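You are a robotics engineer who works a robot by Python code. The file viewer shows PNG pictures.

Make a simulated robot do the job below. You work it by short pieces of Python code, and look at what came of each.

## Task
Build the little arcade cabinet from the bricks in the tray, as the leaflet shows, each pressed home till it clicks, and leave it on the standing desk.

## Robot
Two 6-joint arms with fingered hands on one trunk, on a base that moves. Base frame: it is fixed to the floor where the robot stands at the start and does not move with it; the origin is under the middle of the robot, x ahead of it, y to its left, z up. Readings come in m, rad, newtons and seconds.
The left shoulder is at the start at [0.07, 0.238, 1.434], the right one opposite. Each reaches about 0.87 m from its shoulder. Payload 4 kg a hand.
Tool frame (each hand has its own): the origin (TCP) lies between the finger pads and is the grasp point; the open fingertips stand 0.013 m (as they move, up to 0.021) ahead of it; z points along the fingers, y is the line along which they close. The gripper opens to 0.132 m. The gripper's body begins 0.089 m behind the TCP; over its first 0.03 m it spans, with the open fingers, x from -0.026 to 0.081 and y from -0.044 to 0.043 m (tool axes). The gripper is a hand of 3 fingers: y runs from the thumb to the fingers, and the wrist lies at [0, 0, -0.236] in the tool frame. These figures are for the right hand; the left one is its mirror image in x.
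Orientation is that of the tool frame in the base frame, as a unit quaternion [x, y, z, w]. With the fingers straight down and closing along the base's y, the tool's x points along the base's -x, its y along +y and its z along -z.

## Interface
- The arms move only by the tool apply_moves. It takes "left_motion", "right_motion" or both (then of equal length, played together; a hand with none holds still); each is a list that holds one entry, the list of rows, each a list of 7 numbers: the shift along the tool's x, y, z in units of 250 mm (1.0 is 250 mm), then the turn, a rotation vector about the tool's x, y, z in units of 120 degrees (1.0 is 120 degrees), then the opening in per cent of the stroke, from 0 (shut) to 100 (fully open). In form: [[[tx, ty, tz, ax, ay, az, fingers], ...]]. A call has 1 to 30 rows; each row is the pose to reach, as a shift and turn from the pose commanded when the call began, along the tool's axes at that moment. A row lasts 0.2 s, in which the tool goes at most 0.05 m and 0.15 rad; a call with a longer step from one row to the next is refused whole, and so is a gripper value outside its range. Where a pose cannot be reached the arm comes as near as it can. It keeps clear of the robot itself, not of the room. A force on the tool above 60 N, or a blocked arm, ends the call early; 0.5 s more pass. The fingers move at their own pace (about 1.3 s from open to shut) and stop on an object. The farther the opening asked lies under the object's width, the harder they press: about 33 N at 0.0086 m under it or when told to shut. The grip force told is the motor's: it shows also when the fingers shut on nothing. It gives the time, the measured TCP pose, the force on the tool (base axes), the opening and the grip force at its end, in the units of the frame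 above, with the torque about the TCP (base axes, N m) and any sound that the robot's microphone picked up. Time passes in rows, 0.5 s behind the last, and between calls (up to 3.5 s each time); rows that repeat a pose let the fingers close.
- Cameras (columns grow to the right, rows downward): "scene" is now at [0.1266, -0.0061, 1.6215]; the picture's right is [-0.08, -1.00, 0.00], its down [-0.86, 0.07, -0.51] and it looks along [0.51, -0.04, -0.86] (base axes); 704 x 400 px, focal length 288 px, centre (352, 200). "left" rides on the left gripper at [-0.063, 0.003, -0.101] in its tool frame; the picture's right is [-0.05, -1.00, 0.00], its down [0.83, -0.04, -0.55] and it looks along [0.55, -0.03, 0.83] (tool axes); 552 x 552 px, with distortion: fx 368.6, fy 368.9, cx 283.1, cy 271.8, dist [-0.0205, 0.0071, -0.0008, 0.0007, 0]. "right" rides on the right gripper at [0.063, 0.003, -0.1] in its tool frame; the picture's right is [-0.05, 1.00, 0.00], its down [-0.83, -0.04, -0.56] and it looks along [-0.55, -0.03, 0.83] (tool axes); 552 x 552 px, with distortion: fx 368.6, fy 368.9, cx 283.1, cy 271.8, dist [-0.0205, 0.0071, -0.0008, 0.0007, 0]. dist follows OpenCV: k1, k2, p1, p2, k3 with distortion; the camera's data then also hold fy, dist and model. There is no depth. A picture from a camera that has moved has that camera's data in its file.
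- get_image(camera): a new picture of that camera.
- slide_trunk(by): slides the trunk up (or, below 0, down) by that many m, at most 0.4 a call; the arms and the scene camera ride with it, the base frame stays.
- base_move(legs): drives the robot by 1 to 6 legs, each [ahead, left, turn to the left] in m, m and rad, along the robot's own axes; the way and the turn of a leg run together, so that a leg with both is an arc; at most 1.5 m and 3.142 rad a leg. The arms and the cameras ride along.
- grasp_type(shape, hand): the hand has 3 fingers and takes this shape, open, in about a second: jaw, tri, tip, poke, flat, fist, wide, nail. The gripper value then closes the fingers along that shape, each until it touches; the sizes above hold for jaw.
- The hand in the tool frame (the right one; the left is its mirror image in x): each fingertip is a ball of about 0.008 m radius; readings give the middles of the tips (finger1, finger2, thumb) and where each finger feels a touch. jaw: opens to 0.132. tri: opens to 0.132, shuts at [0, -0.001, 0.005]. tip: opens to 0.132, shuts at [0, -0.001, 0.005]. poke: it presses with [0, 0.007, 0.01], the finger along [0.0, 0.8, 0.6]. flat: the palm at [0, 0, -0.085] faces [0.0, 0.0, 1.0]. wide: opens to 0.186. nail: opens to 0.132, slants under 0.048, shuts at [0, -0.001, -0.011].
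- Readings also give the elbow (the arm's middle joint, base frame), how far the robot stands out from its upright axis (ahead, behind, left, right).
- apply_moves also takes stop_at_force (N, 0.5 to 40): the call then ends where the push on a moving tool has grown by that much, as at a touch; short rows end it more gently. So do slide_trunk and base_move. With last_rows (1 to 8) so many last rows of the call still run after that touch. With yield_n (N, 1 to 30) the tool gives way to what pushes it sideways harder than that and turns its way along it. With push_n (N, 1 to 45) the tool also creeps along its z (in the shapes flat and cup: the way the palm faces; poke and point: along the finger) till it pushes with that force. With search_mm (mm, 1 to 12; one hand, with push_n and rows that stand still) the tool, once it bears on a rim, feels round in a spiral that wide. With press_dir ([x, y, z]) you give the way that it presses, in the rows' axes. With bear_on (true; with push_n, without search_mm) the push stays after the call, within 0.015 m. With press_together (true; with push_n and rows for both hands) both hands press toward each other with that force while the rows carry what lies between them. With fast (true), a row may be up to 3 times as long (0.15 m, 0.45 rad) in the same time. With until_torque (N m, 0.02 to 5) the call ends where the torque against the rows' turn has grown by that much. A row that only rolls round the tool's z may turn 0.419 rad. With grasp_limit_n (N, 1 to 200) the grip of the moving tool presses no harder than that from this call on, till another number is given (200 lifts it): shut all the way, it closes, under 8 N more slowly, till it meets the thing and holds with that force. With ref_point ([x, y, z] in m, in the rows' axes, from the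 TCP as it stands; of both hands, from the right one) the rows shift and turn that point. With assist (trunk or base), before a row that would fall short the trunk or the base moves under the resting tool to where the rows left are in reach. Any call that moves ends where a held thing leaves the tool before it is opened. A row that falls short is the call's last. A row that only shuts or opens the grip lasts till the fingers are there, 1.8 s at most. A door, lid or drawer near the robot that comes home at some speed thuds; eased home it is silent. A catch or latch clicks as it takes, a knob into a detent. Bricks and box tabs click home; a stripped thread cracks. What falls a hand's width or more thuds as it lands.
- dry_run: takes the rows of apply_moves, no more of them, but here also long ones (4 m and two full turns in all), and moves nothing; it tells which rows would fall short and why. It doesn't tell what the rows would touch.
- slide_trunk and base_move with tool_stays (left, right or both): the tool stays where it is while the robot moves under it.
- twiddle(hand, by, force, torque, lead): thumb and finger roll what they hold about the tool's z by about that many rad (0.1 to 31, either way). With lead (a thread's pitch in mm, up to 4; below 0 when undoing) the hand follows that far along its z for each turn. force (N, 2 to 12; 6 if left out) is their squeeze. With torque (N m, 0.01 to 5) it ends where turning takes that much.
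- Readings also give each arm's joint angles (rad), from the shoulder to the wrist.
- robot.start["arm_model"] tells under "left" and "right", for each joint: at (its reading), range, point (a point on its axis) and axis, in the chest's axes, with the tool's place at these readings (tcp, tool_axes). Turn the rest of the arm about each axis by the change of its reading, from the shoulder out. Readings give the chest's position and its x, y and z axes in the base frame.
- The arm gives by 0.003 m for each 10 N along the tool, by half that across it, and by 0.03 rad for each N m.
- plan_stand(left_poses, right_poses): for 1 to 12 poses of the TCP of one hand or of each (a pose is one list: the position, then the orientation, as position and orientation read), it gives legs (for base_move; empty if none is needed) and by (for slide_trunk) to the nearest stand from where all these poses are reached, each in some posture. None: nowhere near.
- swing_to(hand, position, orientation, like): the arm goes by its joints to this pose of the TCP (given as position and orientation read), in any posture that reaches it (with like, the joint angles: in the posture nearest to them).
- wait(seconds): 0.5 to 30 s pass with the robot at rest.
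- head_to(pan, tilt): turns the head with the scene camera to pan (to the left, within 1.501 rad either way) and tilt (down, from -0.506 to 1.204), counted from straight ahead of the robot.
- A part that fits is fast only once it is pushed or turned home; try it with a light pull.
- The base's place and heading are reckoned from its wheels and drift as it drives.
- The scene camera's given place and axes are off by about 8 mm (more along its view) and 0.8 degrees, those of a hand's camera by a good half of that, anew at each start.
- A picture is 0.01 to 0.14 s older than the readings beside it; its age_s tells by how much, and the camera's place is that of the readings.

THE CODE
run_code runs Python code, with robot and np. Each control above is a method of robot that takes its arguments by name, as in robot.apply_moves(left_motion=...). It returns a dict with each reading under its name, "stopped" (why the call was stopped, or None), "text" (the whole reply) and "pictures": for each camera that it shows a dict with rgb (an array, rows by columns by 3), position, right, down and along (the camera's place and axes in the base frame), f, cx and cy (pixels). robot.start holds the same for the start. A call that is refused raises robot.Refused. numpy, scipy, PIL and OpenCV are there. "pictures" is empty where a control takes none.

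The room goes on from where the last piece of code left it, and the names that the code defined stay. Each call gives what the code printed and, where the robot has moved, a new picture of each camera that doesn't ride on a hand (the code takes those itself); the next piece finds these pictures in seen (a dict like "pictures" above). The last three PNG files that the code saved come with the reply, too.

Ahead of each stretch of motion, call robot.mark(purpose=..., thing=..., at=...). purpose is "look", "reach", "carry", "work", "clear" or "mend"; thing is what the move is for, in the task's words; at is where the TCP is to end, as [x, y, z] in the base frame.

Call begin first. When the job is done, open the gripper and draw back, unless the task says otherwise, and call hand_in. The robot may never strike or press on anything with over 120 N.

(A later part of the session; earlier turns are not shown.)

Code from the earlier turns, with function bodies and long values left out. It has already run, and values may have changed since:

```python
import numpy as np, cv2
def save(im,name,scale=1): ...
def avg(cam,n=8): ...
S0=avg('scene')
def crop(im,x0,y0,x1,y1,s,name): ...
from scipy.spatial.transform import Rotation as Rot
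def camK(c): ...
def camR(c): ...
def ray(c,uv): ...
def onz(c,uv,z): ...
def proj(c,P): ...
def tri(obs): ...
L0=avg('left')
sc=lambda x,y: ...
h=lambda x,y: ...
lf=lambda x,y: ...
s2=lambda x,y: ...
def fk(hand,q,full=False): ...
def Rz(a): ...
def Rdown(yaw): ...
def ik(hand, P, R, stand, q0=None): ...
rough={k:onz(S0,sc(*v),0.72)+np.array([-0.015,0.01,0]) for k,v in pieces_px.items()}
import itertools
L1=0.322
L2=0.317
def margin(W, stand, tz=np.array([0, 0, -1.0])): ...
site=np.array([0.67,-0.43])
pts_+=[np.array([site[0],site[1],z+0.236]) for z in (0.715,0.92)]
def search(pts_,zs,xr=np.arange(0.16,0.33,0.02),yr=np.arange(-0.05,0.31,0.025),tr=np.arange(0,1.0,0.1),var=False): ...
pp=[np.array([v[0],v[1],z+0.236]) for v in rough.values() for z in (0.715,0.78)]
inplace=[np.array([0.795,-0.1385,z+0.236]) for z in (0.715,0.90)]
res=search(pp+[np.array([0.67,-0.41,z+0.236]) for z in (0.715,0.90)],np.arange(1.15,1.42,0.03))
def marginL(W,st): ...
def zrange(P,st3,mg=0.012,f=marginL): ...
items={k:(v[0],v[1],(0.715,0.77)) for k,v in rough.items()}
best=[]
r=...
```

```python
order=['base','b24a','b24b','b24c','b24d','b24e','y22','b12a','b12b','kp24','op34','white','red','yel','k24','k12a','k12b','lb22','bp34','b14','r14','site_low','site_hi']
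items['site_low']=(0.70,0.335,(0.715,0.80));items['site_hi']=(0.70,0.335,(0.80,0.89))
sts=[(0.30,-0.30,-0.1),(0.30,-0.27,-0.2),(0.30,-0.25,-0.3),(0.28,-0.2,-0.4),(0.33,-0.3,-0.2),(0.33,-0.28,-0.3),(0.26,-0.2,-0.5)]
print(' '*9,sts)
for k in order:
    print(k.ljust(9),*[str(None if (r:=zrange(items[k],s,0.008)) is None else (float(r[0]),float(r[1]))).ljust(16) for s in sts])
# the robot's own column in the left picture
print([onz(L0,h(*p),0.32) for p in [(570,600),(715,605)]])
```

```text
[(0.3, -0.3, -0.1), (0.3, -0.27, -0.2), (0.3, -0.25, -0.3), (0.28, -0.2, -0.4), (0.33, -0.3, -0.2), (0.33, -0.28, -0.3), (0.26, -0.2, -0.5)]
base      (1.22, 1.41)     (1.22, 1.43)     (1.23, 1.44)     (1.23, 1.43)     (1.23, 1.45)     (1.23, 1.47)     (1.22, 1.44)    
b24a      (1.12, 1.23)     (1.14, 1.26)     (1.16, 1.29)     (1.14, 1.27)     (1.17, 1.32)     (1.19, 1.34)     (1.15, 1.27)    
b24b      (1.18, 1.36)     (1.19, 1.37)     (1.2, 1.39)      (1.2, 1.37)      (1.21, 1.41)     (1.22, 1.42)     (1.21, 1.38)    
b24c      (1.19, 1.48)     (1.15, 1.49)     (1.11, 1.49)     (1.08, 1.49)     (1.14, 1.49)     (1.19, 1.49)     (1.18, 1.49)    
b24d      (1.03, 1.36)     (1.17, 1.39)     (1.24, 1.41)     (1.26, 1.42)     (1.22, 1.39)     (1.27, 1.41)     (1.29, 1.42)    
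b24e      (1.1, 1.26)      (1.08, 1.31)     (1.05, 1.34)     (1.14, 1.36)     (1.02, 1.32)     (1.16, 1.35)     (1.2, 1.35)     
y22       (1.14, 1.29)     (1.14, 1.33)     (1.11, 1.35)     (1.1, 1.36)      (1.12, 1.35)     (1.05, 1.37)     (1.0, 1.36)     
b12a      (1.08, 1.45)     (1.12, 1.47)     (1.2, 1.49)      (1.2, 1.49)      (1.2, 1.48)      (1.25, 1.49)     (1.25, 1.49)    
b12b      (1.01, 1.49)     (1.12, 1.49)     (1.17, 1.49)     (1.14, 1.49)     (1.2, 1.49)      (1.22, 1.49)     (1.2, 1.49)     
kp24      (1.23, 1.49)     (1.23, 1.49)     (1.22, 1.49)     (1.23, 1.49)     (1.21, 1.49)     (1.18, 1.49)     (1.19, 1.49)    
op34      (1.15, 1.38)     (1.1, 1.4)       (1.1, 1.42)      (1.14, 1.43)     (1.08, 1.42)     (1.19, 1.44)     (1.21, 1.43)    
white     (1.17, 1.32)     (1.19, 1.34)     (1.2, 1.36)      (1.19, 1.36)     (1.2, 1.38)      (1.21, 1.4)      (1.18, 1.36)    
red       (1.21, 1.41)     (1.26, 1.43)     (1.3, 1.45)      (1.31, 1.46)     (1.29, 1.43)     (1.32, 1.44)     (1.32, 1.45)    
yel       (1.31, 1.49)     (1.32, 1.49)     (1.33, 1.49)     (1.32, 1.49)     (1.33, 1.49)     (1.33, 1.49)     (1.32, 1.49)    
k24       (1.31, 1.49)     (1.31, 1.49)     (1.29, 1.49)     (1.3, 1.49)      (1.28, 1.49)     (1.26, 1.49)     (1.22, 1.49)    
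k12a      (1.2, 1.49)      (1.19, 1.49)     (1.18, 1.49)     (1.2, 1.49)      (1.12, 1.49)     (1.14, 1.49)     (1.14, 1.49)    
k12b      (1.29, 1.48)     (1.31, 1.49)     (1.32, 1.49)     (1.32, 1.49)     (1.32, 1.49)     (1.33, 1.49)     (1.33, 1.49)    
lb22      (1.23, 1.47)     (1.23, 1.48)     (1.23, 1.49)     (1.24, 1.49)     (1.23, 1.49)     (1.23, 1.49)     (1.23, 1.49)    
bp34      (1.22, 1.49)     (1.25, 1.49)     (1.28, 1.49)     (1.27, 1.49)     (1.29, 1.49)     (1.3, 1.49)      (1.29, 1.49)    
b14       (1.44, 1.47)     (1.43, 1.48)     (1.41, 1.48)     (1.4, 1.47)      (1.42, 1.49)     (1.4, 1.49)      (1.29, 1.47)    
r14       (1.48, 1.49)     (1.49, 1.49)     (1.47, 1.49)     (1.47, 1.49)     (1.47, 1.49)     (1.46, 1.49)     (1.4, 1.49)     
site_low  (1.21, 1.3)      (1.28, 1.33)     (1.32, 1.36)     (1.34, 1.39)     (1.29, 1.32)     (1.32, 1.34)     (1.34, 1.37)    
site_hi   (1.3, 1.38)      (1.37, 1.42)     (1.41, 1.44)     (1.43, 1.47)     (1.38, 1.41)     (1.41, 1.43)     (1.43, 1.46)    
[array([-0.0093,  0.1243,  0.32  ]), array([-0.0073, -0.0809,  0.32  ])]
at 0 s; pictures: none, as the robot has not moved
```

```python
items['site_low']=(0.79,0.325,(0.715,0.79));items['site_hi']=(0.79,0.325,(0.80,0.89))
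items['in_low']=(0.795,-0.139,(0.715,0.79));items['in_hi']=(0.795,-0.139,(0.80,0.89))
sts=[(0.30,-0.25,-0.2),(0.30,-0.28,-0.2),(0.30,-0.3,-0.25),(0.30,-0.32,-0.3),(0.29,-0.28,-0.3),(0.3,-0.34,-0.15)]
print(' '*9,sts)
for k in order+['in_low','in_hi']:
    print(k.ljust(9),*[str(None if (r:=zrange(items[k],s,0.008)) is None else (float(r[0]),float(r[1]))).ljust(16) for s in sts])

from scipy.spatial.transform import Slerp
ST={'r':robot.start}
LOG=[]
def upd(r):
    ST['r']=r;return r
def pose(hand,r=None):
    r=r or ST['r'];return np.array(r[hand+'_position'],float),Rot.from_quat(r[hand+'_orientation']).as_matrix()
GRIP={'left':100.,'right':100.}
def to_rows(hand,poses):
    p0,R0_=pose(hand);rows=[]
    for p,R,g in poses:
        rows.append([*(R0_.T@(p-p0)/0.25),*(Rot.from_matrix(R0_.T@R).as_rotvec()/np.radians(120)),float(np.clip(g,0,100))])
    return [[float(x) for x in r] for r in rows]
def path(hand,wps,vmax=0.042,wmax=0.135,blend=0.03,ease=True,start=None,nmin=1):
    # wps: list of (p,R,g); corners rounded; eased at both ends
    p0,R0_=start if start is not None else pose(hand)
    W=[(p0,R0_,GRIP[hand])]+[(np.array(p,float),R,g) for p,R,g in wps]
    P=[];Rs=[];G=[]
    for (pa,Ra,ga),(pb,Rb,gb) in zip(W[:-1],W[1:]):
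        rv=Rot.from_matrix(Ra.T@Rb).as_rotvec()
        n=max(2,int(max(np.linalg.norm(pb-pa)/vmax,np.linalg.norm(rv)/wmax)*40))
        for t in np.arange(n)/n:
            P.append(pa+(pb-pa)*t);Rs.append(Ra@Rot.from_rotvec(rv*t).as_matrix());G.append(ga+(gb-ga)*t)
    P.append(W[-1][0]);Rs.append(W[-1][1]);G.append(W[-1][2])
    P=np.array(P);N=len(P)
    k=int(blend/vmax*40)
    if k>0 and len(wps)>1:
        Ps=P.copy()
        for i in range(N):
            kk=min(k,i,N-1-i);Ps[i]=P[i-kk:i+kk+1].mean(0)
        P=Ps
    T=(N-1)/40.
    if ease:
        n=max(nmin,int(np.ceil(T+1.5)));v=np.ones(n)
        for i,a in enumerate((0.45,0.8)):
            if n>i:v[i]=min(v[i],a)
        for i,a in enumerate((0.35,0.75)):
            if n>i:v[-1-i]=min(v[-1-i],a)
        while v.sum()<T: v=np.insert(v,len(v)//2,1.)
    else:
        v=np.ones(max(nmin,int(np.ceil(T))))
    s=np.cumsum(v)/v.sum()*(N-1)
    out=[]
    for x in s:
        i=min(int(x),N-2);t=x-i
        out.append((P[i]*(1-t)+P[i+1]*t,Rs[i]@Rot.from_rotvec(Rot.from_matrix(Rs[i].T@Rs[i+1]).as_rotvec()*t).as_matrix(),G[i]*(1-t)+G[i+1]*t))
    return out
def brief(r,hand='left'):
    print('t',r['time'],'stop',r['stopped'],'p',np.array(r[hand+'_position']),'q',np.array(r[hand+'_orientation']),'F',r[hand+'_ft_force'],'w',r[hand+'_gripper_width'],'gf',r[hand+'_grasp_force'],'chest z',r['chest position'][2])
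    known=('time','left_','right_','trunk travel','robot x','stands out','chest ','head pan')
    for l in r['text'].split('\n'):
        if not l.startswith(known) or 'touch' in l or 'mean' in l: print('   >',l)
def run(hand,poses,**kw):
    r=robot.apply_moves(**{hand+'_motion':[to_rows(hand,poses)]},**kw)
    upd(r);GRIP[hand]=poses[-1][2];LOG.append(r['text']);brief(r,hand);return r
def dry(hand,poses):
    return robot.dry_run(**{hand+'_motion':[to_rows(hand,poses)]})['text']
print(robot.get_image(camera='left')['text'])
```

```text
[(0.3, -0.25, -0.2), (0.3, -0.28, -0.2), (0.3, -0.3, -0.25), (0.3, -0.32, -0.3), (0.29, -0.28, -0.3), (0.3, -0.34, -0.15)]
base      (1.22, 1.42)     (1.23, 1.43)     (1.23, 1.44)     (1.22, 1.45)     (1.22, 1.44)     (1.22, 1.42)    
b24a      (1.13, 1.25)     (1.14, 1.27)     (1.16, 1.29)     (1.17, 1.32)     (1.16, 1.29)     (1.15, 1.27)    
b24b      (1.18, 1.36)     (1.2, 1.38)      (1.21, 1.4)      (1.22, 1.41)     (1.21, 1.39)     (1.21, 1.39)    
b24c      (1.19, 1.49)     (1.08, 1.49)     (1.15, 1.49)     (1.22, 1.49)     (1.16, 1.49)     (1.09, 1.48)    
b24d      (1.15, 1.4)      (1.17, 1.38)     (1.22, 1.37)     (1.25, 1.36)     (1.23, 1.38)     (1.12, 1.33)    
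b24e      (1.09, 1.32)     (1.07, 1.3)      (1.02, 1.29)     (1.1, 1.28)      (1.0, 1.31)      (1.07, 1.24)    
y22       (1.15, 1.33)     (1.13, 1.32)     (1.11, 1.32)     (1.06, 1.32)     (1.1, 1.33)      (1.12, 1.28)    
b12a      (1.07, 1.48)     (1.14, 1.47)     (1.21, 1.47)     (1.25, 1.47)     (1.22, 1.47)     (1.15, 1.45)    
b12b      (1.02, 1.49)     (1.14, 1.49)     (1.21, 1.49)     (1.25, 1.49)     (1.21, 1.49)     (1.19, 1.49)    
kp24      (1.23, 1.49)     (1.23, 1.49)     (1.19, 1.49)     (1.11, 1.49)     (1.19, 1.49)     (1.2, 1.49)     
op34      (1.13, 1.41)     (1.08, 1.4)      (1.09, 1.4)      (1.18, 1.4)      (1.12, 1.41)     (1.08, 1.37)    
white     (1.18, 1.34)     (1.19, 1.34)     (1.19, 1.36)     (1.19, 1.37)     (1.19, 1.36)     (1.18, 1.33)    
red       (1.26, 1.44)     (1.27, 1.43)     (1.29, 1.42)     (1.3, 1.4)       (1.3, 1.42)      (1.25, 1.38)    
yel       (1.32, 1.49)     (1.33, 1.49)     (1.33, 1.49)     (1.34, 1.47)     (1.33, 1.49)     (1.33, 1.46)    
k24       (1.35, 1.49)     (1.29, 1.49)     (1.21, 1.49)     (1.22, 1.49)     (1.22, 1.49)     (1.22, 1.49)    
k12a      (1.21, 1.49)     (1.18, 1.49)     (1.14, 1.49)     (1.2, 1.49)      (1.13, 1.49)     (1.15, 1.49)    
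k12b      (1.3, 1.49)      (1.31, 1.49)     (1.33, 1.48)     (1.33, 1.47)     (1.33, 1.49)     (1.31, 1.46)    
lb22      (1.23, 1.48)     (1.23, 1.49)     (1.23, 1.49)     (1.22, 1.49)     (1.24, 1.49)     (1.24, 1.49)    
bp34      (1.24, 1.49)     (1.26, 1.49)     (1.29, 1.49)     (1.31, 1.49)     (1.29, 1.49)     (1.27, 1.48)    
b14       (1.46, 1.47)     (1.42, 1.48)     (1.36, 1.49)     (1.28, 1.49)     (1.35, 1.49)     (1.34, 1.49)    
r14       None             (1.47, 1.49)     (1.42, 1.49)     (1.37, 1.49)     (1.42, 1.49)     (1.4, 1.49)     
site_low  (1.14, 1.28)     (1.13, 1.25)     (1.17, 1.23)     (1.2, 1.2)       (1.21, 1.25)     (1.03, 1.14)    
site_hi   (1.24, 1.37)     (1.23, 1.33)     (1.27, 1.31)     None             (1.31, 1.33)     (1.13, 1.23)    
in_low    (1.24, 1.42)     (1.25, 1.43)     (1.25, 1.44)     (1.24, 1.45)     (1.24, 1.44)     (1.24, 1.42)    
in_hi     (1.34, 1.49)     (1.35, 1.49)     (1.35, 1.49)     (1.34, 1.49)     (1.34, 1.49)     (1.34, 1.49)    
taken
at 0 s; pictures: none, as the robot has not moved
```

```python
robot.mark(purpose='reach',thing='bricks in the tray',at=[0.89,-0.31,1.038])
r=upd(robot.base_move(legs=[[0.340,-0.268,-0.27]]));print(r['text'])
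L1i=avg('left');R1i=avg('right');S1=avg('scene')
save(L1i,'a.png',2);save(R1i,'b.png',2);save(S1,'c.png',2)
```

```text
time: 3.3
left_position: [0.8878, -0.3068, 1.037]
left_orientation: [0.135, 0.991, 0.0, 0.0]
left_ft_force: [-0.7, 0.4, 0.6]
left_wrist_torque: [0.02, -0.01, 0.0]
left_gripper_width: 0.1318
left_grasp_force: 0.1
left_shape: jaw
left_fingertips: [[-0.0121, 0.0744, 0.0046], [0.0116, 0.0739, 0.005], [-0.0004, -0.0756, 0.0041]]
left_joint angles: [0.559, -0.199, 0.0, 1.391, -0.182, -1.953, 1.609]
left_elbow: [0.5985, -0.2065, 1.1863]
right_position: [0.6245, -0.6163, 0.9798]
right_orientation: [0.135, 0.991, 0.0, -0.001]
right_ft_force: [0.0, 0.5, -0.7]
right_wrist_torque: [0.0, 0.02, 0.0]
right_gripper_width: 0.1317
right_grasp_force: 0.1
right_shape: jaw
right_fingertips: [[0.0113, 0.0734, 0.0052], [-0.0117, 0.0741, 0.0043], [-0.0002, -0.0747, 0.0042]]
right_joint angles: [-0.019, -0.127, 0.0, 2.011, -0.14, -1.988, -1.63]
right_elbow: [0.3363, -0.5214, 1.1155]
trunk travel left (down, up): [-0.88, 0.06]
robot x, y, heading: [0.3021, -0.3043, -0.272]
stands out: [0.655, 0.255, 0.302, 0.299]
chest position: [0.3024, -0.3072, 1.4357]
chest axes: [[0.9634, -0.2679, -0.0026], [0.2679, 0.9634, 0.0003], [0.0024, -0.0009, 1.0]]
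head pan, tilt: [-0.08, 1.033]
at 3 s; pictures: scene, a.png, b.png, c.png
```

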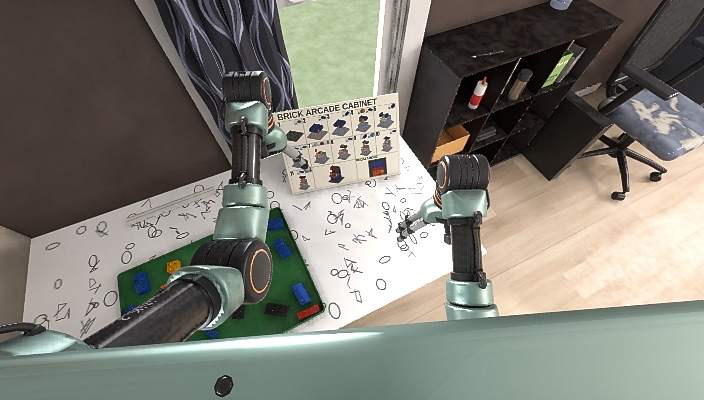

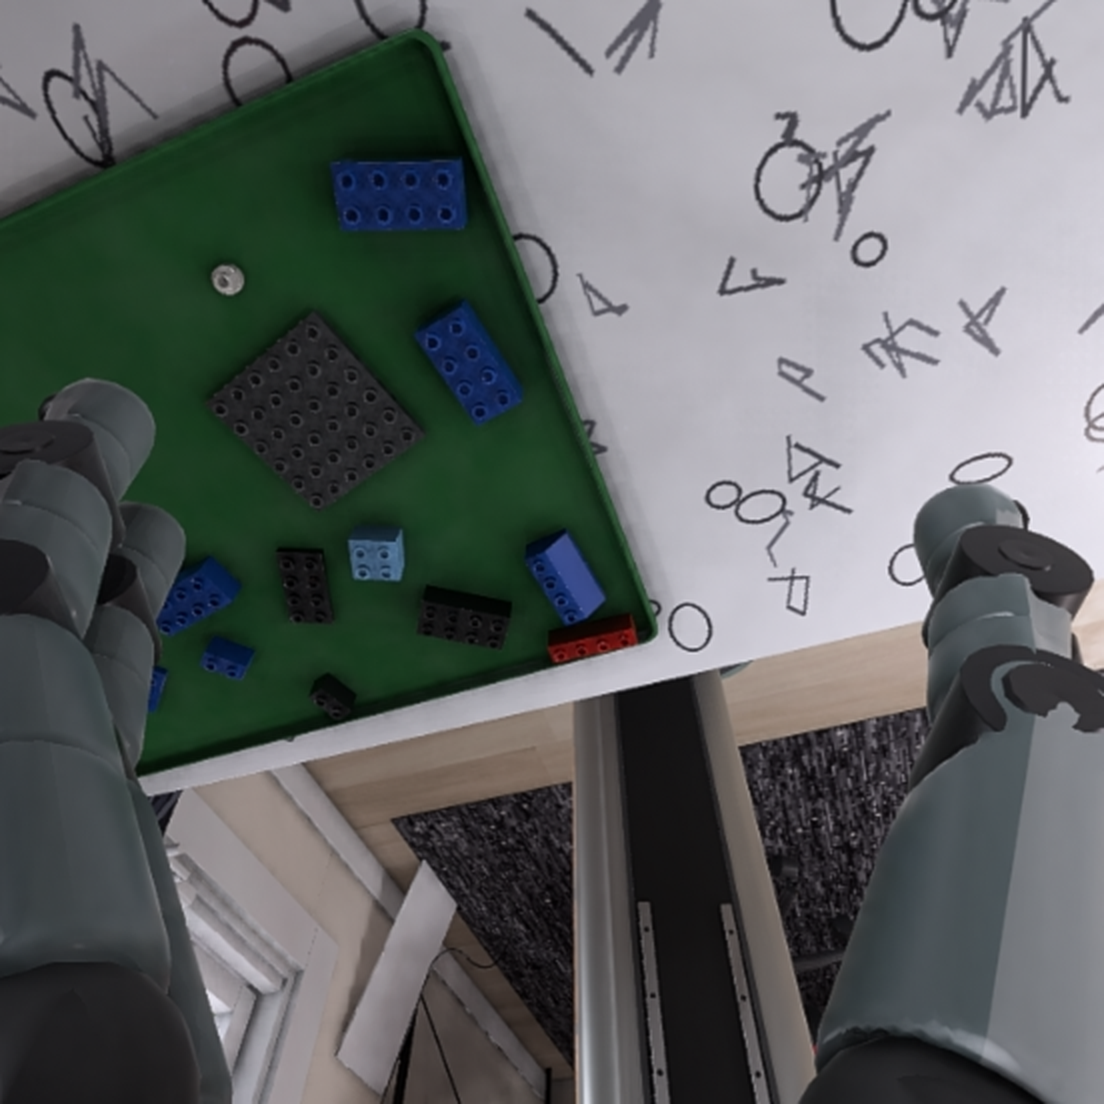

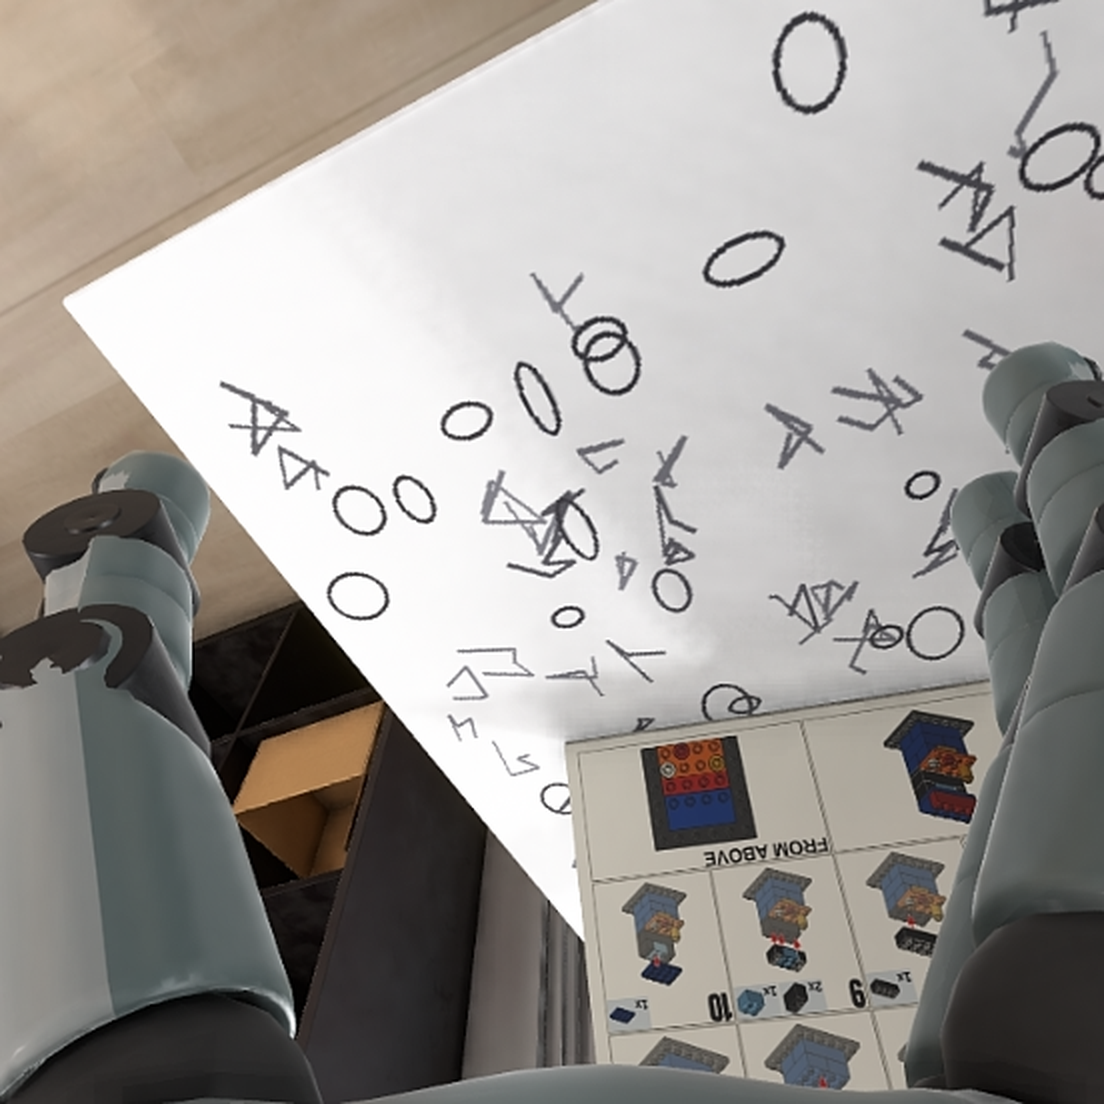

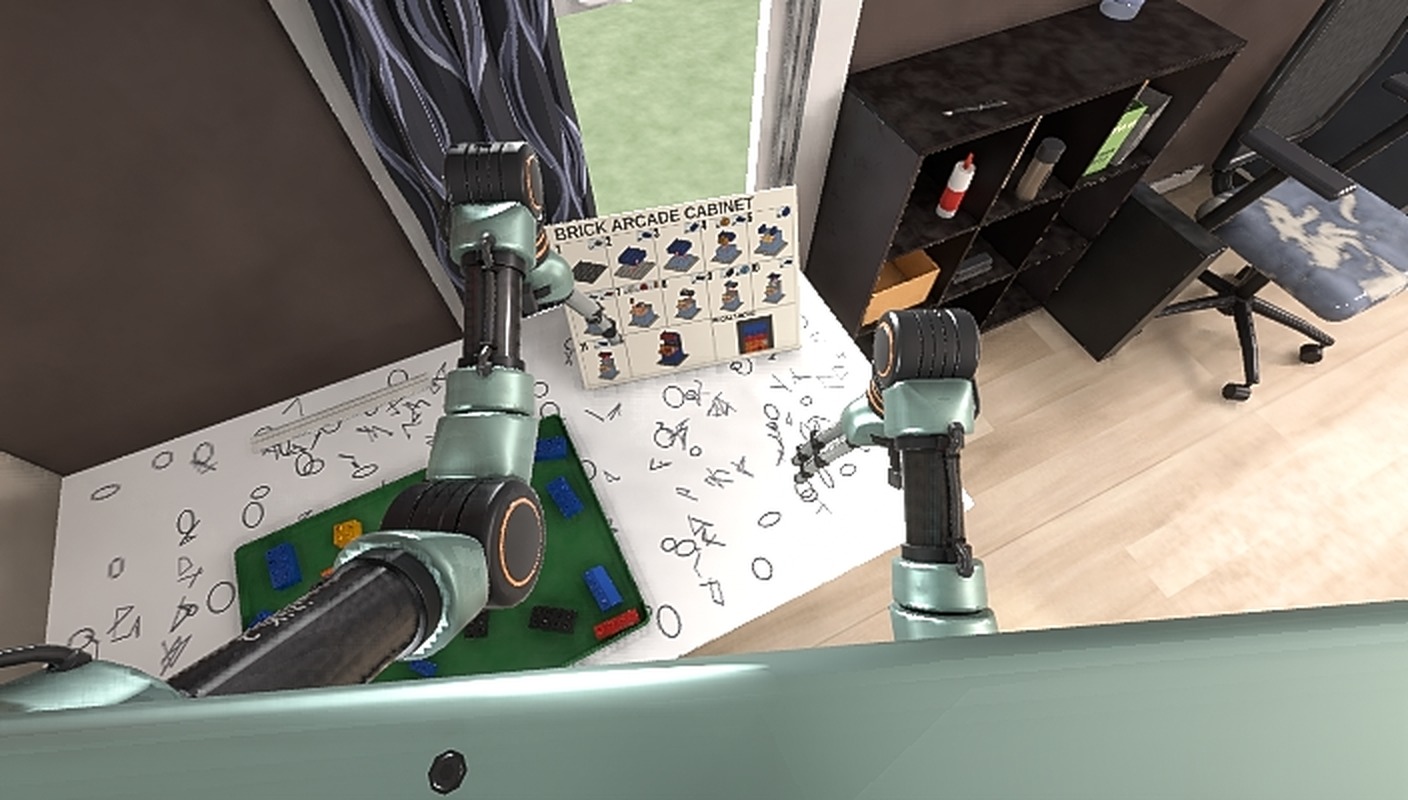

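```python
print(r['left_orientation'],type(r['left_orientation']))
tl=tri([(S0,lf(155,62)),(S1,s2(548,222))]);tr_=tri([(S0,lf(1152,85)),(S1,s2(796,185))])
bl=tri([(S0,lf(72,768)),(S1,s2(587,390))]);br=tri([(S0,lf(960,797)),(S1,s2(801,348)),(R1i,h(566,742))])
print(tl,tr_,bl,br,sep='\n')
print(onz(R1i,h(566,742),0.705),onz(R1i,h(990,680),0.705),onz(S1,s2(587,390),0.705),onz(S1,s2(801,348),0.705))
```

```text
[0.135, 0.991, 0.0, 0.0] <class 'list'>
(array([ 1.1778, -0.3583,  0.9728]), [array([-0.4, -0.8]), array([0.7, 0.8])])
(array([ 1.1101, -0.7625,  0.9838]), [array([-0.6, -0.7]), array([0.8, 0.6])])
(array([ 1.012 , -0.3359,  0.7262]), [array([-0.4, -0.5]), array([0.6, 0.5])])
(array([ 0.9471, -0.7329,  0.7371]), [array([-2.2,  0. ]), array([0.3, 2.8]), array([-4.8,  8.8])])
[ 0.9668 -0.7325  0.705 ] [ 1.0022 -0.4316  0.705 ] [ 1.0288 -0.334   0.705 ] [ 0.9788 -0.7515  0.705 ]
at 3 s; pictures: none, as the robot has not moved
```

```python
LB=np.array([1.012,-0.332,0.712]);LU=np.array([-0.057,-0.404,0.0]);LV=np.array([0.160,-0.024,0.256])
lu=LU/np.linalg.norm(LU);lv=LV-lu*(LV@lu);lv/=np.linalg.norm(lv);ln=np.cross(lu,lv);print(ln)
CAM={'right':(np.array([0.063,0.003,-0.1]),np.array([[-0.05,1,0],[-0.83,-0.04,-0.56],[-0.55,-0.03,0.83]]).T),
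     'left':(np.array([-0.063,0.003,-0.101]),np.array([[-0.05,-1,0],[0.83,-0.04,-0.55],[0.55,-0.03,0.83]]).T)}
def orth(R):
    U,_,Vt=np.linalg.svd(R);return U@Vt
def lookpose(hand,target,d,dist,down):
    z=d/np.linalg.norm(d);y=down-z*(down@z);y/=np.linalg.norm(y);x=np.cross(y,z)
    Rc=np.array([x,y,z]).T;tc,Rt=CAM[hand];R=Rc@orth(Rt).T
    return target-z*dist-R@tc,R
def viewdir(az,el): return np.array([np.cos(el)*np.cos(az),np.cos(el)*np.sin(az),-np.sin(el)])
pA,RA=lookpose('right',LB+lu*0.305+lv*0.14,viewdir(np.radians(-8),np.radians(33)),0.205,lv)
pB,RB=lookpose('right',LB+lu*0.125+lv*0.14,viewdir(np.radians(14),np.radians(33)),0.205,lv)
for p,R in ((pA,RA),(pB,RB)):
    print(p,R[:,2],[round((p+R@np.array(t)-LB)@ln,3) for t in ([0.012,.074,.013],[-0.012,.074,.013],[0,-.075,.013])],'wrist',p-0.236*R[:,2])
    print(ik('right',p,R,(0.3021,-0.3043,-0.272,1.4357)))
print(dry('right',[(pA,RA,100),(pB,RB,100)]))
```

```text
[-0.8371  0.1181  0.5342]
[ 0.9697 -0.6338  0.875 ] [ 0.3908 -0.0533 -0.919 ] [np.float64(0.085), np.float64(0.072), np.float64(0.074)] wrist [ 0.8775 -0.6212  1.0918]
(array([ 0.9097, -0.1271,  0.    ,  0.1875, -0.0871, -0.6345, -1.6136]), np.float64(0.025079081649344526), array([2.0573, 0.2743, 0.1525, 2.7752, 1.3726, 1.3883]))
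[ 0.9961 -0.4833  0.8751] [ 0.3615  0.2065 -0.9092] [np.float64(0.105), np.float64(0.091), np.float64(0.047)] wrist [ 0.9108 -0.5321  1.0897]
(array([ 0.8953, -0.2686,  0.    ,  0.1875,  0.106 , -0.6287, -1.8747]), np.float64(0.046683536352669676), array([2.0472, 0.1328, 0.1526, 2.7563, 1.3785, 1.1272]))
right hand would fall short: row 1, 2 (row 1: the arm is stretched; short by 0.041 m and 0.052 rad; the last pose is in reach with the trunk moved by -0.15 m; with assist the robot looks for a place from which the rows are in reach)
right fingertips at the last pose, as now bent (base frame): [[0.973, -0.41, 0.877], [0.995, -0.408, 0.887], [1.01, -0.554, 0.861]]
at 3 s; pictures: scene
```

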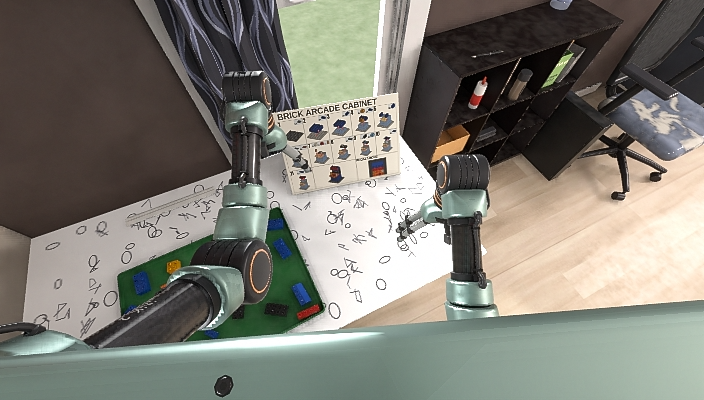

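```python
robot.mark(purpose='reach',thing='bricks in the tray',at=[0.888,-0.307,0.877])
r=upd(robot.slide_trunk(by=-0.16));brief(r);brief(r,'right')
L2i=avg('left')
pA,RA=lookpose('right',LB+lu*0.305+lv*0.135,viewdir(np.radians(-8),np.radians(27)),0.21,lv)
pB,RB=lookpose('right',LB+lu*0.125+lv*0.135,viewdir(np.radians(12),np.radians(24)),0.215,lv)
for p,R in ((pA,RA),(pB,RB)):
    print(p,R[:,2],[round((p+R@np.array(t)-LB)@ln,3) for t in ([0.012,.074,.013],[-0.012,.074,.013],[0,-.075,.013])],'wrist',p-0.236*R[:,2])
print(dry('right',[(pA,RA,100),(pB,RB,100)]))
save(L2i,'a.png',2)
```

```text
t 5.8 stop None p [ 0.8866 -0.3074  0.8776] q [0.135 0.991 0.    0.   ] F [-0.1, 0.3, -0.2] w 0.1318 gf 0.1 chest z 1.2741
t 5.8 stop None p [ 0.6237 -0.6169  0.8199] q [ 0.135  0.991  0.    -0.001] F [-0.8, -1.2, 0.2] w 0.1317 gf 0.1 chest z 1.2741
[ 0.9584 -0.6322  0.865 ] [ 0.4837 -0.0664 -0.8727] [np.float64(0.087), np.float64(0.076), np.float64(0.078)] wrist [ 0.8443 -0.6165  1.0709]
[ 0.978  -0.4836  0.8627] [ 0.5039  0.2133 -0.837 ] [np.float64(0.11), np.float64(0.1), np.float64(0.055)] wrist [ 0.8591 -0.534   1.0602]
right hand would fall short: row 1, 2 (row 1: the arm would meet the robot's body; short by 0.235 m and 0.384 rad; the last pose is in reach with the trunk moved by 0.1 m; with assist the robot looks for a place from which the rows are in reach)
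right fingertips at the last pose, as now bent (base frame): [[0.958, -0.41, 0.863], [0.978, -0.408, 0.876], [0.993, -0.554, 0.849]]
at 6 s; pictures: scene, a.png
```

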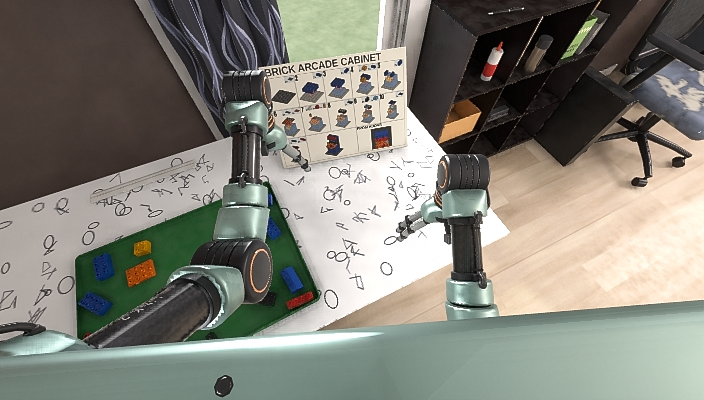

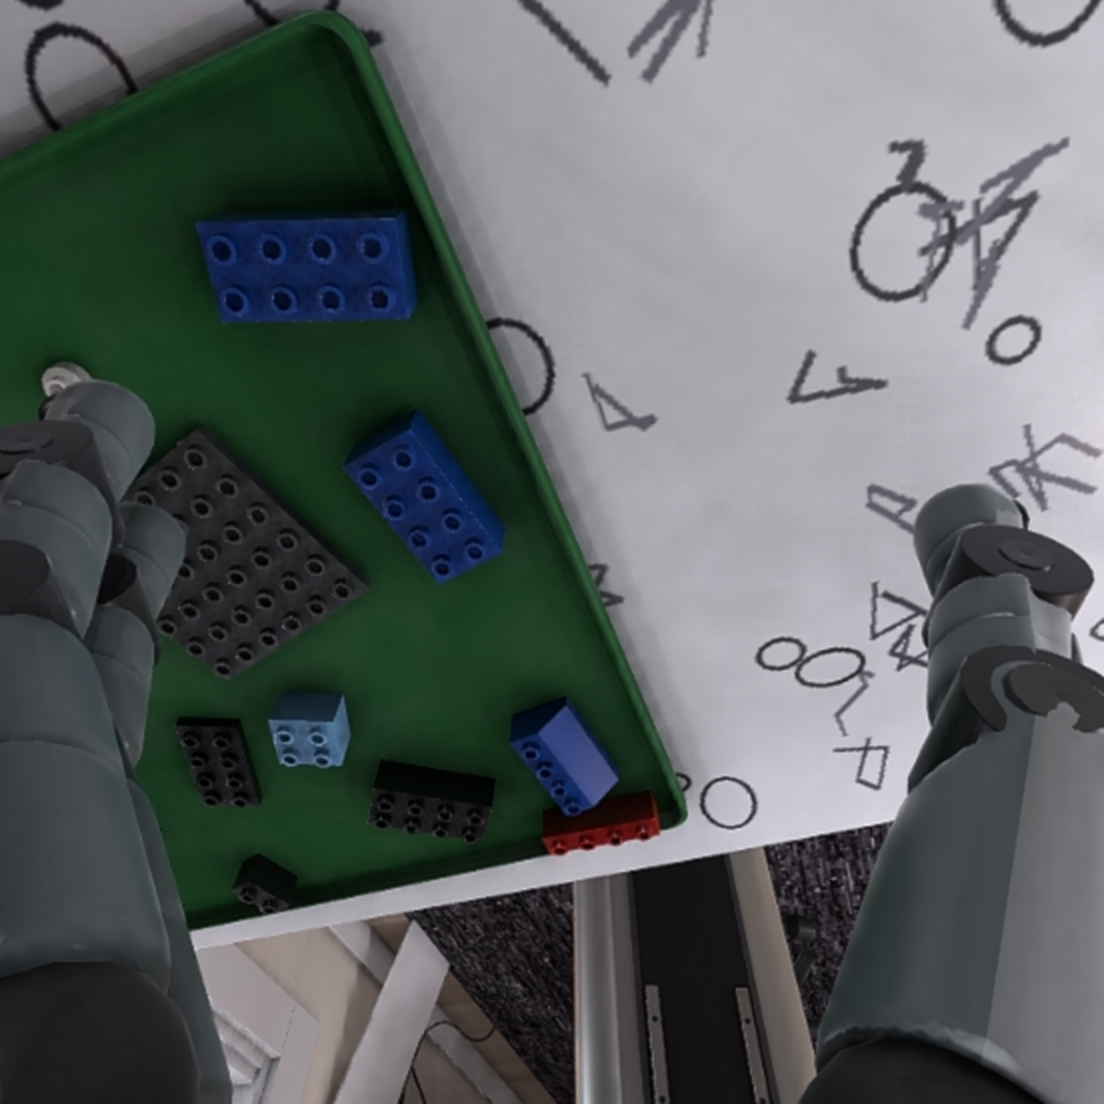

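```python
def stand(r=None):
    r=r or ST['r'];x,y,th=r['robot x, y, heading'];return (x,y,th,r['chest position'][2])
ps=path('right',[(pA,RA,100)])
q=ST['r']['right_joint angles']
for p,R,g in ps:
    q,e,m=ik('right',p,R,stand(),q);print(p,q,round(e,4))
print(dry('right',ps))
p0,R0_=pose('right')
ps=path('right',[(np.array([0.78,-0.66,0.81]),lookpose('right',LB,viewdir(np.radians(-12),np.radians(35)),0.2,lv)[1],100),(pA,RA,100),(pB,RB,100)])
print(len(ps),dry('right',ps))
```

```text
[ 0.6417 -0.6177  0.8223] [ 0.0081 -0.1144  0.      1.9847 -0.1226 -1.9668 -1.6308] 0.0
[ 0.6738 -0.6192  0.8266] [ 0.0707 -0.1327  0.      1.9233 -0.1365 -1.9187 -1.6454] 0.0
[ 0.7139 -0.621   0.832 ] [ 0.1479 -0.1494  0.      1.8394 -0.1456 -1.8512 -1.6576] 0.0
[ 0.754  -0.6229  0.8374] [ 0.2248 -0.1604  0.      1.7471 -0.1477 -1.7755 -1.6651] 0.0
[ 0.7941 -0.6247  0.8428] [ 0.3023 -0.1669  0.      1.6455 -0.1445 -1.6915 -1.6695] 0.0
[ 0.8341 -0.6265  0.8482] [ 0.3818 -0.1698  0.      1.5331 -0.1375 -1.5989 -1.6721] 0.0
[ 0.8742 -0.6284  0.8536] [ 0.4649 -0.17    0.      1.4073 -0.1278 -1.4964 -1.6739] 0.0
[ 0.9143 -0.6302  0.859 ] [ 0.5542 -0.168   0.      1.2637 -0.116  -1.3823 -1.6754] 0.0
[ 0.9444 -0.6316  0.8631] [ 0.6278 -0.1654  0.      1.1399 -0.106  -1.2869 -1.6764] 0.0
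[ 0.9584 -0.6322  0.865 ] [ 0.665  -0.1639  0.      1.0755 -0.101  -1.2387 -1.6769] 0.0
right hand would fall short: row 4, 5, 6, 7, 8, 9, 10 (row 4: the arm would meet the robot's body; short by 0.034 m and 0.052 rad; another posture of the arm reaches the last pose; with assist the robot looks for a place from which the rows are in reach)
right fingertips at the last pose, as now bent (base frame): [[0.957, -0.556, 0.853], [0.978, -0.558, 0.865], [0.953, -0.705, 0.863]]
14 right hand would fall short: row 12, 13, 14 (row 12: the arm would meet the robot's body; short by 0.004 m and 0.0 rad; the last pose is in reach with the trunk moved by 0.1 m; with assist the robot looks for a place from which the rows are in reach)
right fingertips at the last pose, as now bent (base frame): [[0.958, -0.41, 0.863], [0.978, -0.408, 0.876], [0.993, -0.554, 0.849]]
at 6 s; pictures: scene
```

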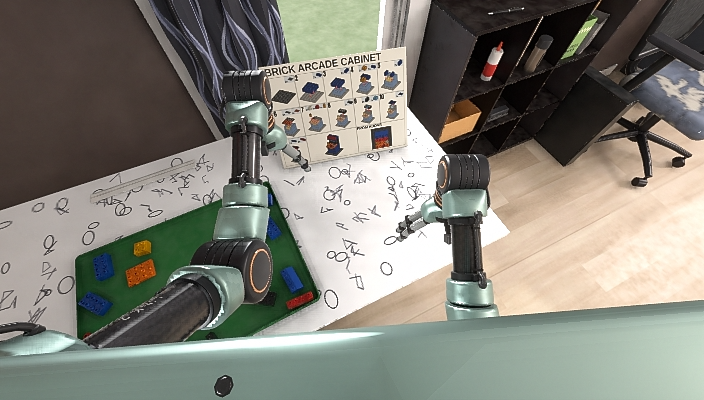

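```python
import re
def fkw(hand,q,r=None):
    r=r or ST['r'];C=np.array(r['chest axes'],float)
    if abs(C[0,1]-np.sin(r['robot x, y, heading'][2]))>0.05: C=C.T
    Rc=orth(C.T);p,R=fk(hand,q);return Rc@p+np.array(r['chest position']),Rc@R
print(fkw('left',ST['r']['left_joint angles'])[0],pose('left')[0])
lim={}
for q1 in (-0.2,0.0,0.15,0.3,0.45,0.6,0.75,0.9,1.05):
    qc=np.array(ST['r']['left_joint angles']);q4=np.clip(1.8-q1*1.2,0.5,2.0)
    def mk(q2): 
        return np.array([q1,q2,0,q4,q2*0.8,-(q1+q4),1.6])
    qs=[qc+(np.array([qc[0],0.05,0,*qc[3:]])-qc)*t for t in (0.5,1)]
    qs+=[qs[-1]+(mk(0.05)-qs[-1])*t for t in np.linspace(0.2,1,5)]
    q2s=np.linspace(0.03,-0.39,22);qs+=[mk(a) for a in q2s]
    t=dry('left',[(*fkw('left',q),100) for q in qs])
    m=re.search(r'\(row (\d+): ([^;]*);',t)
    lim[q1]=(q2s[int(m.group(1))-8] if m else None,m.group(2) if m else None,m.group(1) if m else None);print(q1,lim[q1])
```

```text
[ 0.8843 -0.3054  0.8787] [ 0.8866 -0.3074  0.8776]
-0.2 (np.float64(-0.19), "the arm would meet the robot's body", '19')
0.0 (np.float64(-0.19), "the arm would meet the robot's body", '19')
0.15 (np.float64(-0.19), "the arm would meet the robot's body", '19')
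0.3 (np.float64(-0.19), "the arm would meet the robot's body", '19')
0.45 (np.float64(-0.23), "the arm would meet the robot's body", '21')
0.6 (np.float64(-0.27), "the arm would meet the robot's body", '23')
0.75 (np.float64(-0.31000000000000005), "the arm would meet the robot's body", '25')
0.9 (np.float64(-0.35), "the arm would meet the robot's body", '27')
1.05 (np.float64(-0.37), "the arm would meet the robot's body", '28')
at 6 s; pictures: scene
```

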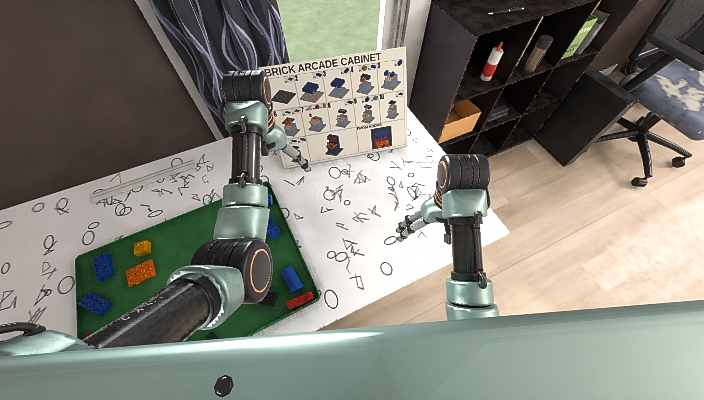

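```python
Rm=lookpose('right',LB,viewdir(np.radians(-10),np.radians(38)),0.2,lv)[1]
pA,RA=lookpose('right',LB+lu*0.295+lv*0.135,viewdir(np.radians(-6),np.radians(27)),0.21,lv)
ps=path('right',[(np.array([0.78,-0.66,0.82]),Rm,100),(pA,RA,100)])
t=dry('right',ps);print(t)
if 'short' not in t:
    robot.mark(purpose='look',thing='leaflet',at=[float(x) for x in pA])
    run('right',ps)
    RA_i=avg('right',10)
    save(RA_i['rgb'][::-1,::-1].copy(),'a.png',2.4)
```

```text
every row is in reach
right fingertips at the last pose, as now bent (base frame): [[0.956, -0.549, 0.855], [0.977, -0.55, 0.866], [0.956, -0.698, 0.862]]
t 8.7 stop None p [ 0.961  -0.6207  0.8631] q [ 0.033  0.967 -0.011  0.251] F [-1.0, 0.4, 0.7] w 0.1317 gf 0.0 chest z 1.2737
   > right joints allow a turn about the tool's z of: [4.712, -1.222]
at 9 s; pictures: scene, a.png
```

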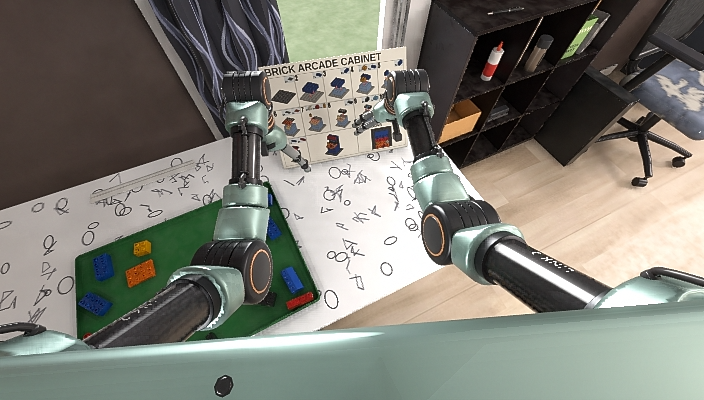

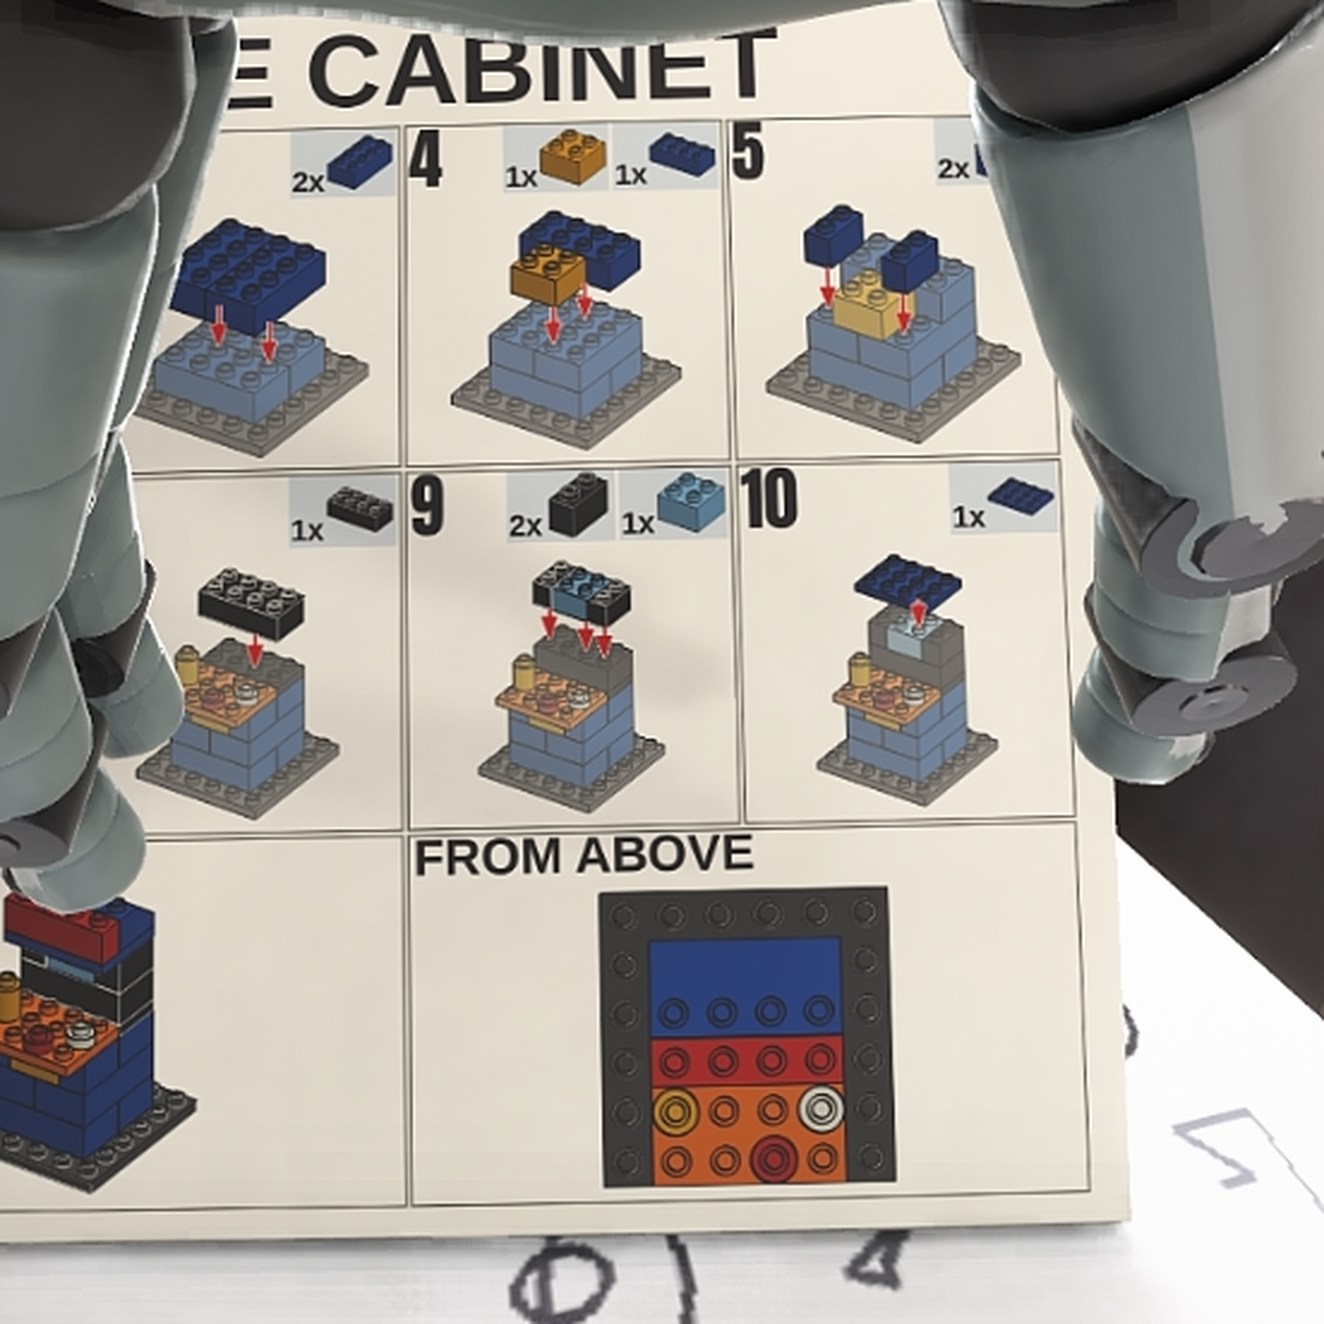

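```python
F=RA_i['rgb'][::-1,::-1].copy()
crop(F,50,45,450,195,3.8,'a.png')
crop(F,50,195,450,345,3.8,'b.png')
crop(F,0,345,110,505,7,'c.png')
```

```text
at 9 s; pictures: a.png, b.png, c.png
```

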